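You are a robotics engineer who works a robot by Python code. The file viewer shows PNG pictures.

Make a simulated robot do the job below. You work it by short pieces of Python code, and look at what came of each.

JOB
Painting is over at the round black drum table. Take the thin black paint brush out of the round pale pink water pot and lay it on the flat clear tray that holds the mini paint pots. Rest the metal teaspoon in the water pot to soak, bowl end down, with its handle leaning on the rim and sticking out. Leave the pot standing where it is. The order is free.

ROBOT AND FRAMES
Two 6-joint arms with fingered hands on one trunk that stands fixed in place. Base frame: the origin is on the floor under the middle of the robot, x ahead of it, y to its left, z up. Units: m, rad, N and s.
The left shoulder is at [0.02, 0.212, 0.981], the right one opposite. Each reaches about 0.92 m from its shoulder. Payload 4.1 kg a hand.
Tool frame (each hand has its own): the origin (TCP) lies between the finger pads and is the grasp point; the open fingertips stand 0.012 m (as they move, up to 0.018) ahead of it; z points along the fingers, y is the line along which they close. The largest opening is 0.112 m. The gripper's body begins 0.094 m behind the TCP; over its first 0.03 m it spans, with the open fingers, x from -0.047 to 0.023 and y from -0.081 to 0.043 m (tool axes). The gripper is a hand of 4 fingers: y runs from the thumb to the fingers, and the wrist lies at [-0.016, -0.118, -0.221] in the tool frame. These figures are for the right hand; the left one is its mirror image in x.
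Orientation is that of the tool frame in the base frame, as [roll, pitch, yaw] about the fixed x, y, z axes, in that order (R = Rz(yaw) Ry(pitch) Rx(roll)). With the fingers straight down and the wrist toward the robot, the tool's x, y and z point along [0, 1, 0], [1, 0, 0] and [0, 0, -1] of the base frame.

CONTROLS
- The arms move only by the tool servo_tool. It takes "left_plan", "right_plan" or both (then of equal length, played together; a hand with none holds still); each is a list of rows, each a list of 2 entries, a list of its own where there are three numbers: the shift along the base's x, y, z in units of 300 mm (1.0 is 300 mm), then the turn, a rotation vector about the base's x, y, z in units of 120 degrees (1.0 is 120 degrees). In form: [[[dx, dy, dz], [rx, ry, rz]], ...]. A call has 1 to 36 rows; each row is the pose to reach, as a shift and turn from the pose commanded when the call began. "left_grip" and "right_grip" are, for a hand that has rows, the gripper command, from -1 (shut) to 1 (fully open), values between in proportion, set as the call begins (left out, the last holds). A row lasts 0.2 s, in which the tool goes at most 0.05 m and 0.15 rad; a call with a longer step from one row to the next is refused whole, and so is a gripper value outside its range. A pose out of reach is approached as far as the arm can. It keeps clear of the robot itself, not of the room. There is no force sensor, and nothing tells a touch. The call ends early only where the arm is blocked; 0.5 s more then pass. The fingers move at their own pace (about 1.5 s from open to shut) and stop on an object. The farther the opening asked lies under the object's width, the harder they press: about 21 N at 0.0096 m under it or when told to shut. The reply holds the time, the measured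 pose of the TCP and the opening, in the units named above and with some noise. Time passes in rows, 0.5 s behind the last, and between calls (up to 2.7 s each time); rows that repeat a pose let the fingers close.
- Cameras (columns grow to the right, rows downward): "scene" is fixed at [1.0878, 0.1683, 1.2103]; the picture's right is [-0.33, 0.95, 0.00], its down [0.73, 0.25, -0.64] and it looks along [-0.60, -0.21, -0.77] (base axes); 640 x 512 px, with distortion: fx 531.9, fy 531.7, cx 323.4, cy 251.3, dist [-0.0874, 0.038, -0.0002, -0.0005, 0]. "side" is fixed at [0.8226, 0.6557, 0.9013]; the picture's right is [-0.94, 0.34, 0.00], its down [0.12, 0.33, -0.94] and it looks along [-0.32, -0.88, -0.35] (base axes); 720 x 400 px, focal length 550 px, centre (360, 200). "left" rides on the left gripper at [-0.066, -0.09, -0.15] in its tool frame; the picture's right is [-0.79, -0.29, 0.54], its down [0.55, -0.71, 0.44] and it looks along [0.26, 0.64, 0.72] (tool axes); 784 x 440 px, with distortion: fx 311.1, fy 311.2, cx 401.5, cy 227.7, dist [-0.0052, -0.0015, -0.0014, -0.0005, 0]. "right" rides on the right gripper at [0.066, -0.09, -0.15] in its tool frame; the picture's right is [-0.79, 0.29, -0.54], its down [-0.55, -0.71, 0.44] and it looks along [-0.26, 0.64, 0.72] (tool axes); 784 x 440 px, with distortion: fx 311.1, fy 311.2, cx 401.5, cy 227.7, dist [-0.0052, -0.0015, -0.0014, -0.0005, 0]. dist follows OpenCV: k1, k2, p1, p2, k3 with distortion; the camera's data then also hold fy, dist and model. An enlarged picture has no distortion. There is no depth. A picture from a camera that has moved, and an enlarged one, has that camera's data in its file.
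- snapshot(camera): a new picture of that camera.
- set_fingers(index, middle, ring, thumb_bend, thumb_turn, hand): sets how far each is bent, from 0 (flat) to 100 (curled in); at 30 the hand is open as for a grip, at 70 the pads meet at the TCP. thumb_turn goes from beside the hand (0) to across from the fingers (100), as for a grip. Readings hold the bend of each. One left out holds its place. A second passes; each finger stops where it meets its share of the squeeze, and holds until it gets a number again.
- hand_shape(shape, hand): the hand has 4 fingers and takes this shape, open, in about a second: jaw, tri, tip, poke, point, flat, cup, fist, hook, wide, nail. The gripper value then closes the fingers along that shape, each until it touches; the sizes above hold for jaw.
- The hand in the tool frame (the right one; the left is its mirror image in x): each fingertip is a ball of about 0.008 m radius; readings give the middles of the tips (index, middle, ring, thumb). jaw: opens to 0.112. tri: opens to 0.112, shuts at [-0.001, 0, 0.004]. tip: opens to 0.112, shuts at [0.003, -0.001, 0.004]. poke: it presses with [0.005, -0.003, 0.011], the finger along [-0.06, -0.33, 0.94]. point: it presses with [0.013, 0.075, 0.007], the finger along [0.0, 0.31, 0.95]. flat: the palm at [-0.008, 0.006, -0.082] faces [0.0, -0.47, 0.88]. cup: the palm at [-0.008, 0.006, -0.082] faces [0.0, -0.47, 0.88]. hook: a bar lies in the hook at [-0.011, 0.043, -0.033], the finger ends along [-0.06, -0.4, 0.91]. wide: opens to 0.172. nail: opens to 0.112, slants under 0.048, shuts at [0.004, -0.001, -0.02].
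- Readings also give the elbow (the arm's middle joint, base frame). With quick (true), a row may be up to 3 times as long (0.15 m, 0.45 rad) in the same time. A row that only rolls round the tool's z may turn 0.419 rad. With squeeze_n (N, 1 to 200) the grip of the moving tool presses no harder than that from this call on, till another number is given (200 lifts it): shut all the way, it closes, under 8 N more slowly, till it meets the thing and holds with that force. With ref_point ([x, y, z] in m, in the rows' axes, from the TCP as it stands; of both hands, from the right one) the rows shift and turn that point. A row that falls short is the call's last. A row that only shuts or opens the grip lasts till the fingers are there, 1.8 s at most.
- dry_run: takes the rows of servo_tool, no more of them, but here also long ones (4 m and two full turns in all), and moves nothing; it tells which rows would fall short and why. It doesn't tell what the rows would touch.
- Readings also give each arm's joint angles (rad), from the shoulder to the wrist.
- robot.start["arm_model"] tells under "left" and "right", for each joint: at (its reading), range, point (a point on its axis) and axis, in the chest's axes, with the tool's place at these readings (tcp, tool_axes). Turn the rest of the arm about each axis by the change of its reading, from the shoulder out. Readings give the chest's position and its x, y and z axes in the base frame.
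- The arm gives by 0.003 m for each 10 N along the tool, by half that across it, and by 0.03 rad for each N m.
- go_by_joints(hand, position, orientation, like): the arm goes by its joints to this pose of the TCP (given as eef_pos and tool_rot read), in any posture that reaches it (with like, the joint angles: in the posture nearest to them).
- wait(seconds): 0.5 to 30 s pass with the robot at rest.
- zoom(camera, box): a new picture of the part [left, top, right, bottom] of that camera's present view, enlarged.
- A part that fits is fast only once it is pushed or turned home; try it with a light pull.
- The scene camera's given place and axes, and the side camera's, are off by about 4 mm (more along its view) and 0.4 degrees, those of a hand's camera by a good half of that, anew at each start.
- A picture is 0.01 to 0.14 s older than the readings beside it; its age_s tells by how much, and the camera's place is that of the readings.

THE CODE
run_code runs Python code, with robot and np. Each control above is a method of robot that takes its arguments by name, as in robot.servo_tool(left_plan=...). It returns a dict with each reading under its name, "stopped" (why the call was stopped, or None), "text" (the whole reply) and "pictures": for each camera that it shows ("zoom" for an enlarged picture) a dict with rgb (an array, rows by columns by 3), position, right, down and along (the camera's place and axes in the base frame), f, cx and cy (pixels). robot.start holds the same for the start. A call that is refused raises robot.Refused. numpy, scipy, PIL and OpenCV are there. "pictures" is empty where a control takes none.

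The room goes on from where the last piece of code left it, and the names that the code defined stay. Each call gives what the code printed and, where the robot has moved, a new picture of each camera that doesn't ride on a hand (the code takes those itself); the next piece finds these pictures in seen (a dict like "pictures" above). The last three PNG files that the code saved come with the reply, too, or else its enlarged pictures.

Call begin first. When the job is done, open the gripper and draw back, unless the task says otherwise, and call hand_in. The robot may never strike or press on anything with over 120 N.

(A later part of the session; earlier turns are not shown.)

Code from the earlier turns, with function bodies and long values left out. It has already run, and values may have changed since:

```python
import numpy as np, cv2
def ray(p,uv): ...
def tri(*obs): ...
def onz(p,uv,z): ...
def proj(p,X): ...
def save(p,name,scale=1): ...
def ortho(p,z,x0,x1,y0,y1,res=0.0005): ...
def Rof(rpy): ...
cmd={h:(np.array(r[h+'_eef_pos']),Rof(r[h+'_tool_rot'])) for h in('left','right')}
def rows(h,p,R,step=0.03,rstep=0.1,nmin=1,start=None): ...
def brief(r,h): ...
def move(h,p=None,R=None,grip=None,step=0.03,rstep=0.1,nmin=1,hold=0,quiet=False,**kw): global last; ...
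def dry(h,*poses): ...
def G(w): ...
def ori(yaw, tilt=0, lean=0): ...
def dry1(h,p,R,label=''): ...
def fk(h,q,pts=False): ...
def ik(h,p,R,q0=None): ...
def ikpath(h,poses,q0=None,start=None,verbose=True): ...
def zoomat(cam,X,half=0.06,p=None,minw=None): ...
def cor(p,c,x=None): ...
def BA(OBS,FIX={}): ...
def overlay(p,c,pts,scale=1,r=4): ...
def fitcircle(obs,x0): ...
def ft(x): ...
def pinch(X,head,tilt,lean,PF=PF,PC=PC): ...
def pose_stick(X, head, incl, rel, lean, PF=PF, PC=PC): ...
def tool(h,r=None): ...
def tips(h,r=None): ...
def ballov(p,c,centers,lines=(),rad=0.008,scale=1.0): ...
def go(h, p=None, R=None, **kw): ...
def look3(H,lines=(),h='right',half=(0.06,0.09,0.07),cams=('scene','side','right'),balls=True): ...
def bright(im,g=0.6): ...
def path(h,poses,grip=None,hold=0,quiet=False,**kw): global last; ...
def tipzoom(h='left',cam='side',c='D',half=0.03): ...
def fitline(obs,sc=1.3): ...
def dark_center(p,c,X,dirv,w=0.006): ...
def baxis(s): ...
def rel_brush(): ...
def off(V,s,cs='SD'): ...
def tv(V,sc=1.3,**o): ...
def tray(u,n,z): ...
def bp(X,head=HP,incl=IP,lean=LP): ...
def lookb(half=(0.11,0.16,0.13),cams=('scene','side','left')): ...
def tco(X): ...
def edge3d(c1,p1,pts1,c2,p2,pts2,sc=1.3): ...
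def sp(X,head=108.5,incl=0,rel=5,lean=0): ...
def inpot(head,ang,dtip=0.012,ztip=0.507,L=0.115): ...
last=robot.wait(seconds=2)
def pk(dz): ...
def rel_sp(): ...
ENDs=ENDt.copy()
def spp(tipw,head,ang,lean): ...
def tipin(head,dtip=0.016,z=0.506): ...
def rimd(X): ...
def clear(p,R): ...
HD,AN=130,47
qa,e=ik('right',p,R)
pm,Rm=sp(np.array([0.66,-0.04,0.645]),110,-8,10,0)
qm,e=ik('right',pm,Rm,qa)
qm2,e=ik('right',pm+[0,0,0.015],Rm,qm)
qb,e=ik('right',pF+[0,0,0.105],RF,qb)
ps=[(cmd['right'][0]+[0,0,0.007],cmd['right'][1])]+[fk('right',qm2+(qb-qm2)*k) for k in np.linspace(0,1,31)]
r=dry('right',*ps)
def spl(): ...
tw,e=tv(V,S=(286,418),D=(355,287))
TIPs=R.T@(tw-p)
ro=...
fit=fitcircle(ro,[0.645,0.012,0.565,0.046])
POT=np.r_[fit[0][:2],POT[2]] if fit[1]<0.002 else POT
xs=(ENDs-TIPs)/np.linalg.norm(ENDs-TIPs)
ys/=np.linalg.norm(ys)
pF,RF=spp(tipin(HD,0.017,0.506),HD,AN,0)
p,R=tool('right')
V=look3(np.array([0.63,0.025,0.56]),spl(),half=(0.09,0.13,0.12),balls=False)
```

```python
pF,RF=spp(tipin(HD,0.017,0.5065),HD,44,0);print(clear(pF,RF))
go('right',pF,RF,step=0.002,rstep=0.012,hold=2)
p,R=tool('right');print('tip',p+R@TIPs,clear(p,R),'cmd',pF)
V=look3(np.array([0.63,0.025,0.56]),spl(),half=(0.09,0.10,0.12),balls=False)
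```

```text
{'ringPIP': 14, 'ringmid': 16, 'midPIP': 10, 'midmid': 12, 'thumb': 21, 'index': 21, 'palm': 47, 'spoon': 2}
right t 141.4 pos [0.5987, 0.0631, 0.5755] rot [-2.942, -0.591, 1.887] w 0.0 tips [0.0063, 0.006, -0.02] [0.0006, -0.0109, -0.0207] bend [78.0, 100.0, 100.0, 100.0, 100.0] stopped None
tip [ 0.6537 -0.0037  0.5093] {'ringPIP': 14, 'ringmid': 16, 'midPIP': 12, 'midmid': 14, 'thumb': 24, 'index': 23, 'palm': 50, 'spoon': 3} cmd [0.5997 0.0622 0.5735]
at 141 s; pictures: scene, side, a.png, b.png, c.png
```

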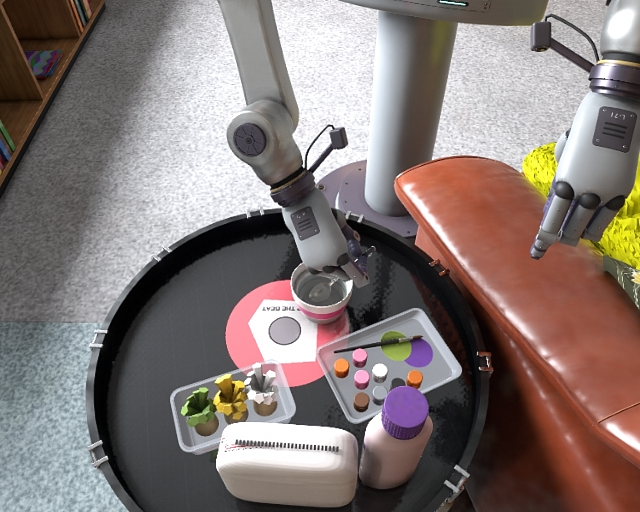

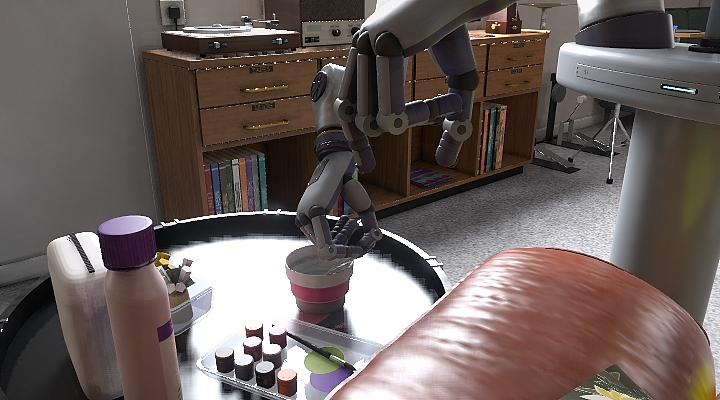

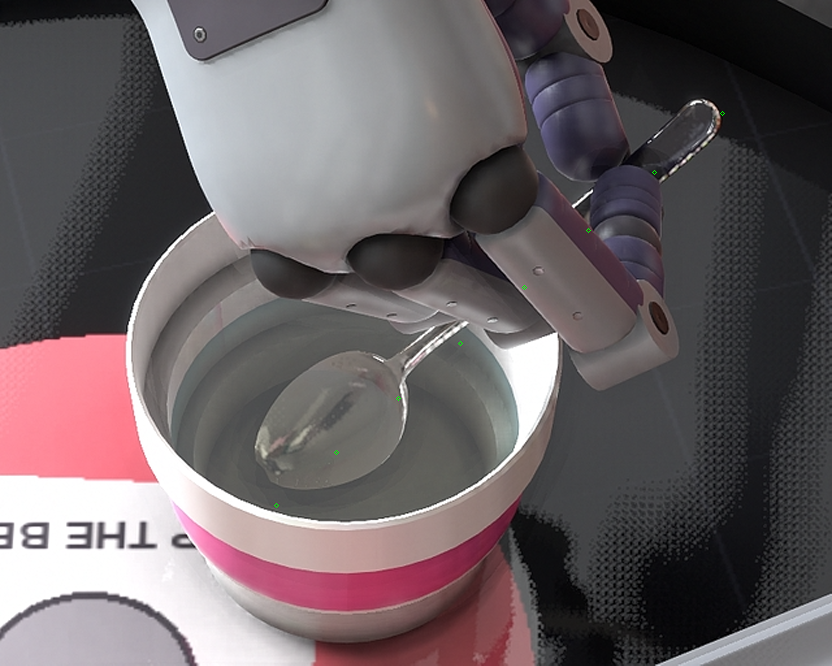

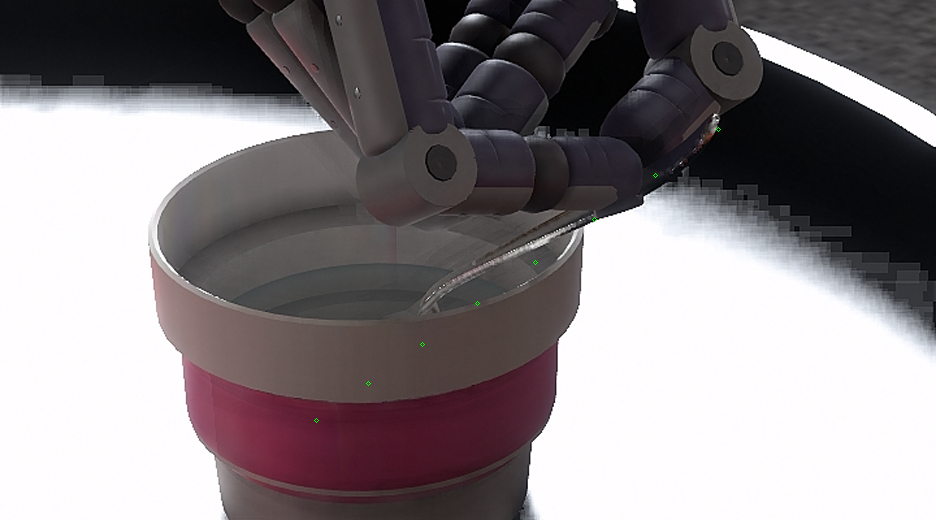

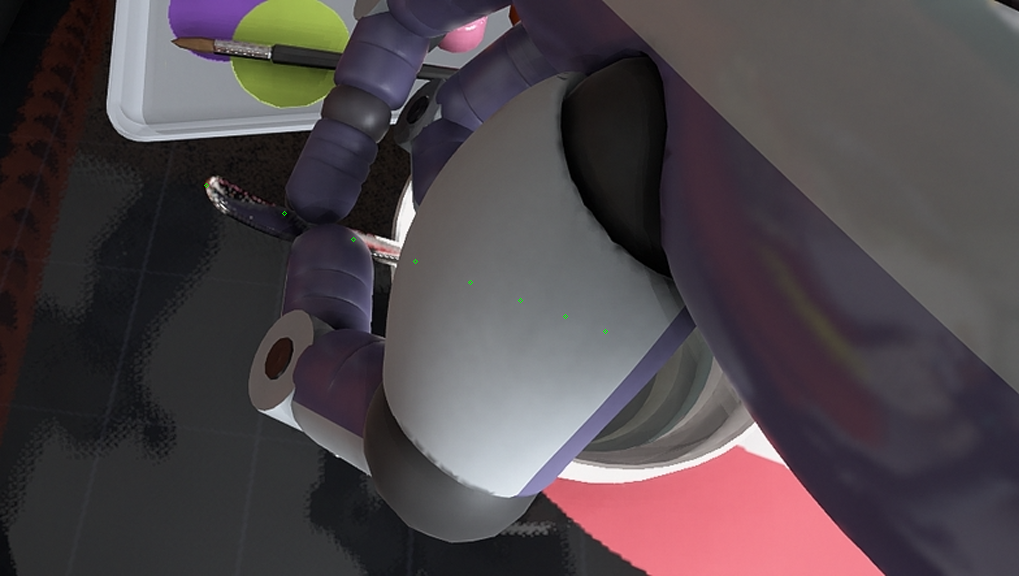

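```python
p,R=tool('right');cmd['right']=(p,R)
move('right',p+[0,0,-0.0025],R,nmin=2,hold=2)
p,R=tool('right');print('tip',p+R@TIPs,clear(p,R))
move('right',grip=G(0.024),hold=8)
V=look3(np.array([0.63,0.025,0.56]),[],half=(0.09,0.10,0.12),balls=False)
```

```text
right t 142.3 pos [0.5994, 0.0627, 0.5708] rot [-2.942, -0.591, 1.887] w 0.0 tips [0.0063, 0.006, -0.02] [0.0006, -0.0109, -0.0207] bend [78.0, 100.0, 100.0, 100.0, 100.0] stopped None
tip [ 0.6544 -0.0041  0.5046] {'ringPIP': 12, 'ringmid': 14, 'midPIP': 7, 'midmid': 9, 'thumb': 19, 'index': 19, 'palm': 45, 'spoon': 0}
right t 145.3 pos [0.5996, 0.0627, 0.571] rot [-2.942, -0.591, 1.887] w 0.0246 tips [0.0085, 0.0192, -0.0207] [0.0013, -0.0208, -0.02] bend [73.0, 91.0, 94.0, 50.0, 100.0] stopped None
at 145 s; pictures: scene, side, a.png, b.png, c.png
```

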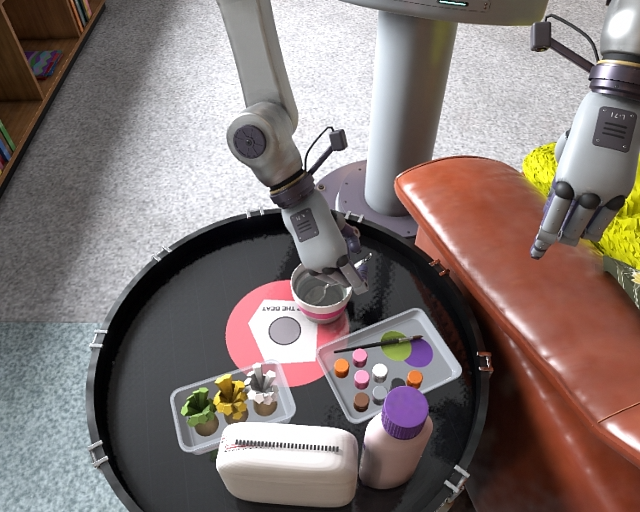

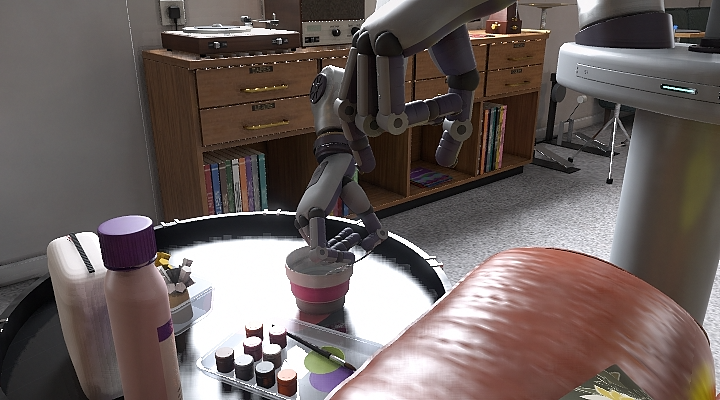

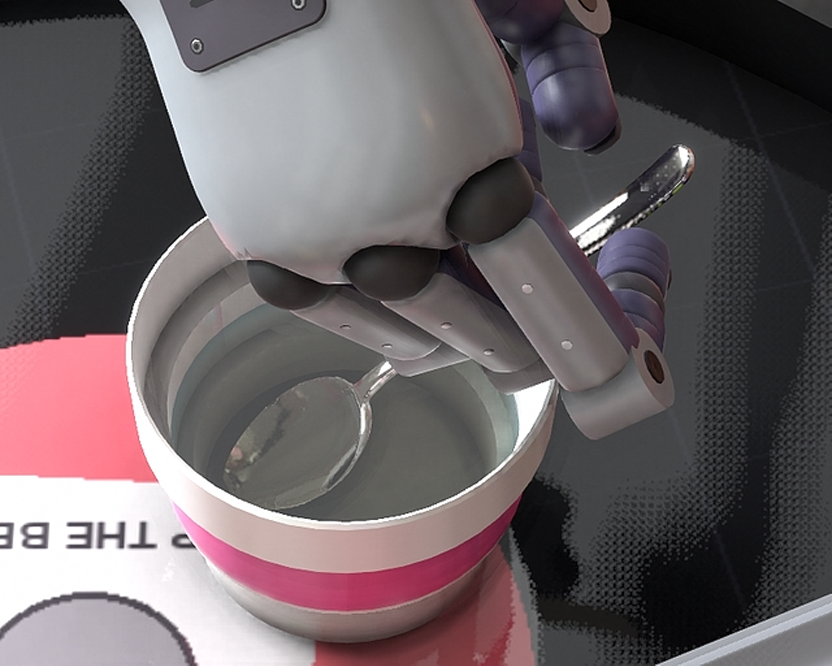

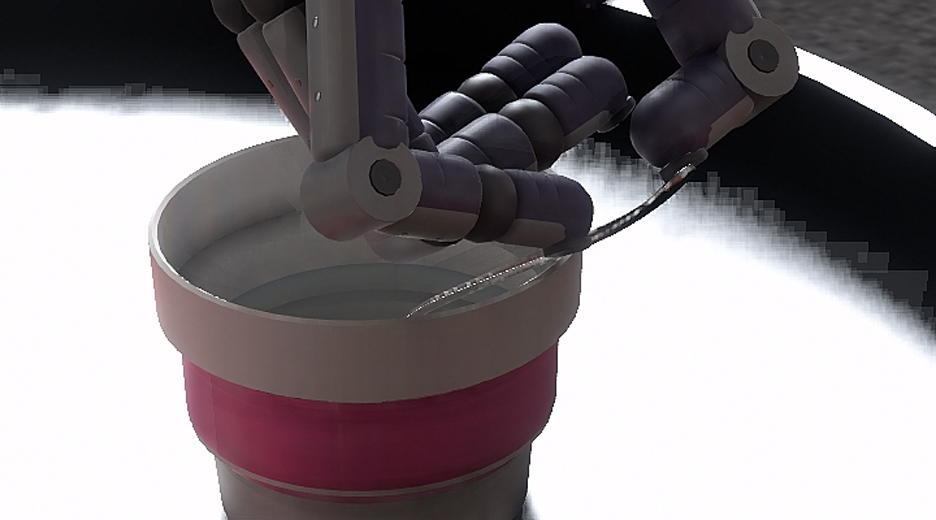

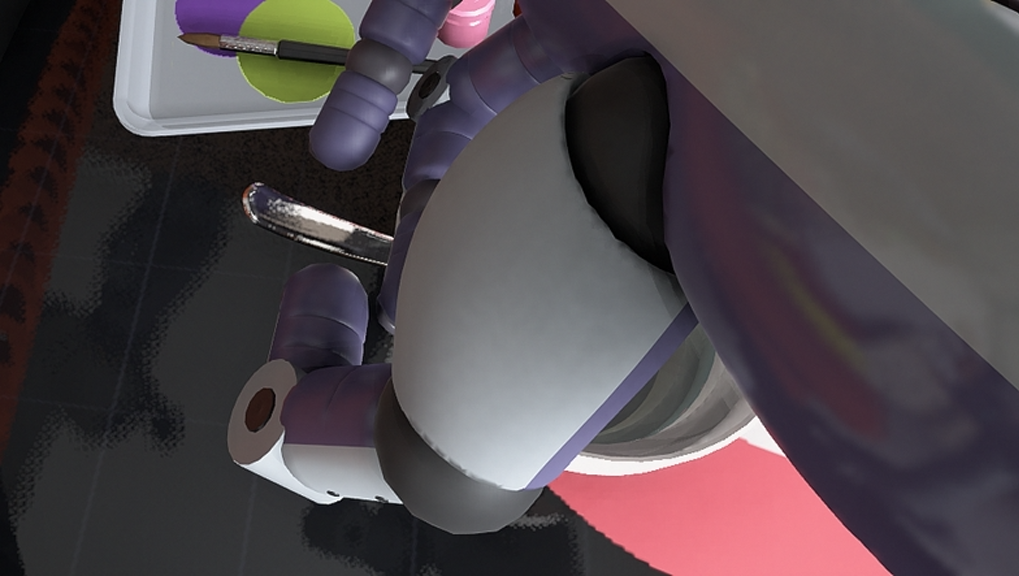

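```python
p,R=tool('right');cmd['right']=(p,R)
move('right',p-R[:,2]*0.02+[0,0,0.02],R,step=0.005)
move('right',p-R[:,2]*0.05+[0,0,0.10],R,step=0.015)
q=np.array(last['right_joint angles'])
tgt=(np.array([0.56,-0.14,0.80]),cmd['right'][1])
ikpath('right',[tgt]);r=dry('right',tgt)
if 'every row is in reach' in r['text']: move('right',*tgt,step=0.025,hold=1)
move('right',grip=1,hold=5,squeeze_n=200)
cmd['left']=tool('left');move('left',cmd['left'][0]+[-0.04,0,0.04],grip=1,hold=5)
last=robot.wait(seconds=4)
a=robot.zoom(camera='scene',box=[260,220,480,396])['pictures']['zoom'];b=robot.zoom(camera='side',box=[190,215,430,400])['pictures']['zoom']
c=zoomat('left',np.array([0.66,0.06,0.53]),0.2)
save(a,'a.png',1.4);save(b,'b.png',1.3);save(c,'c.png',1.3)
```

```text
right t 147.2 pos [0.6075, 0.0527, 0.6075] rot [-2.941, -0.592, 1.885] w 0.0246 tips [0.0085, 0.0192, -0.0207] [0.0013, -0.0208, -0.02] bend [73.0, 91.0, 94.0, 50.0, 100.0] stopped None
right t 149.2 pos [0.6178, 0.0379, 0.7129] rot [-2.942, -0.59, 1.887] w 0.0246 tips [0.0085, 0.0192, -0.0207] [-0.0001, -0.0206, -0.0207] bend [73.0, 91.0, 94.0, 50.0, 100.0] stopped None
   right [ 0.56 -0.14  0.8 ] q [ 0.24  0.82  1.72 -2.36 -0.55  2.01] err 0.0000 worst 0.0000 maxstep 0.09
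every row is in reach
right fingertips at the last pose, as now bent (base frame): [[0.581, -0.135, 0.819], [0.56, -0.171, 0.826], [0.564, -0.191, 0.827], [0.548, -0.158, 0.822]]
right t 151.4 pos [0.5596, -0.1413, 0.7999] rot [-2.943, -0.594, 1.887] w 0.0246 tips [0.0085, 0.0192, -0.0207] [-0.0001, -0.0206, -0.0207] bend [73.0, 91.0, 94.0, 50.0, 100.0] stopped None
right t 153.8 pos [0.5598, -0.141, 0.7997] rot [-2.941, -0.594, 1.886] w 0.1073 tips [0.0123, 0.0619, 0.0036] [0.0002, -0.0645, 0.0019] bend [31.0, 91.0, 94.0, 33.0, 97.0] stopped None
left t 155.3 pos [0.6043, 0.2771, 0.8191] rot [-3.13, 0.014, 1.561] w 0.1118 tips [-0.0122, 0.0632, 0.0044] [0.0001, -0.0648, 0.0023] bend [30.0, 91.0, 94.0, 30.0, 97.0] stopped None
at 159 s; pictures: scene, side, a.png, b.png, c.png
```

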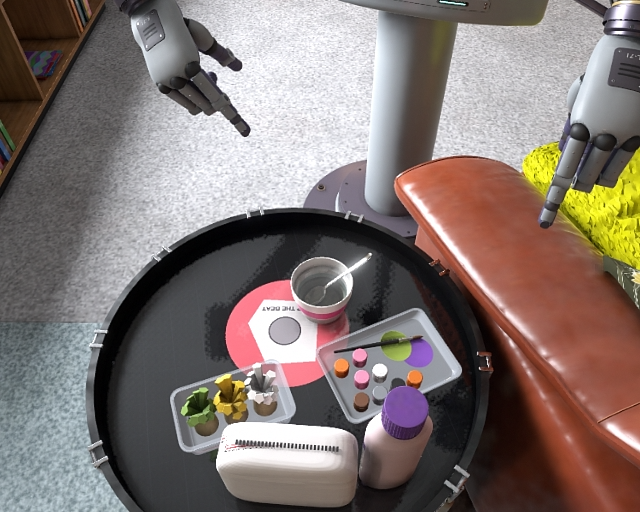

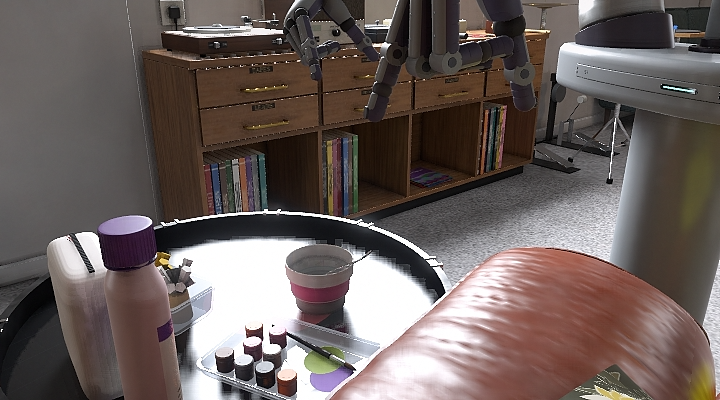

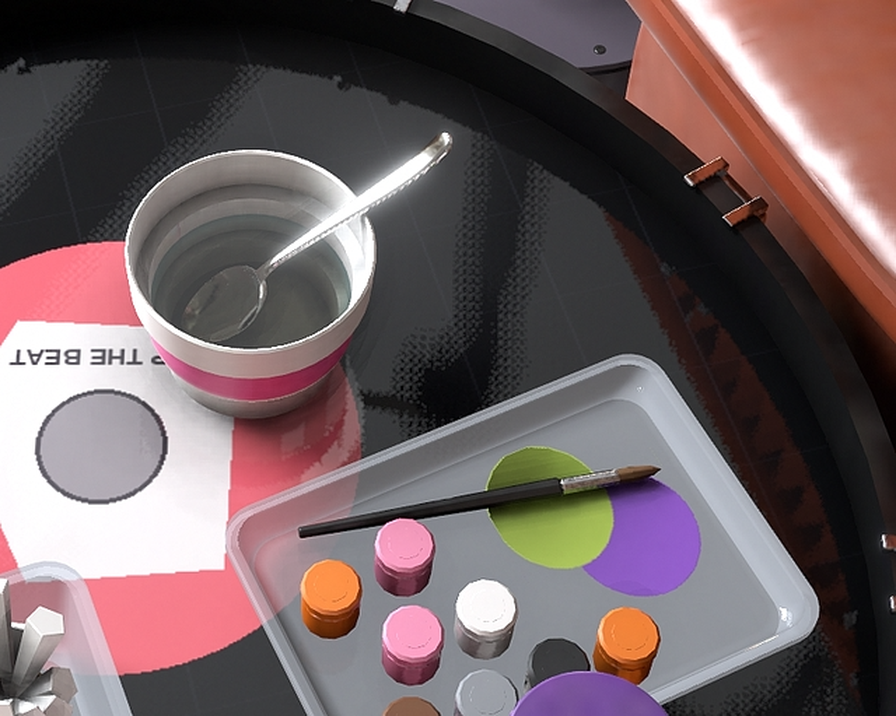

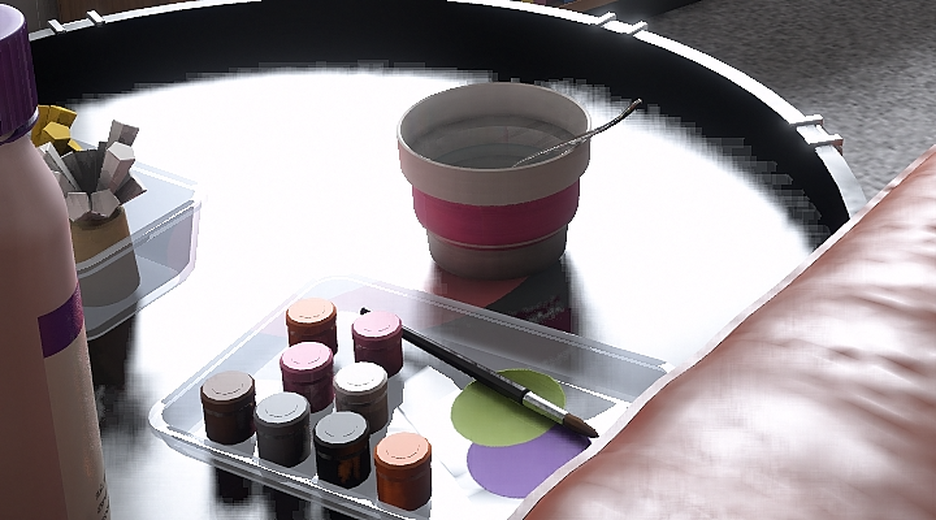

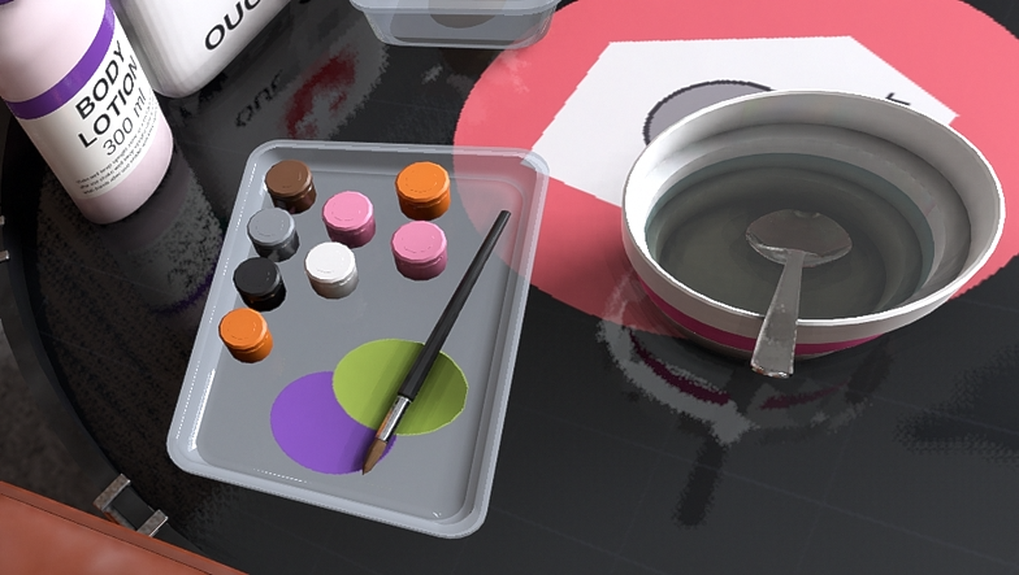

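Request:
hand_in()

```text
Handed in.
```

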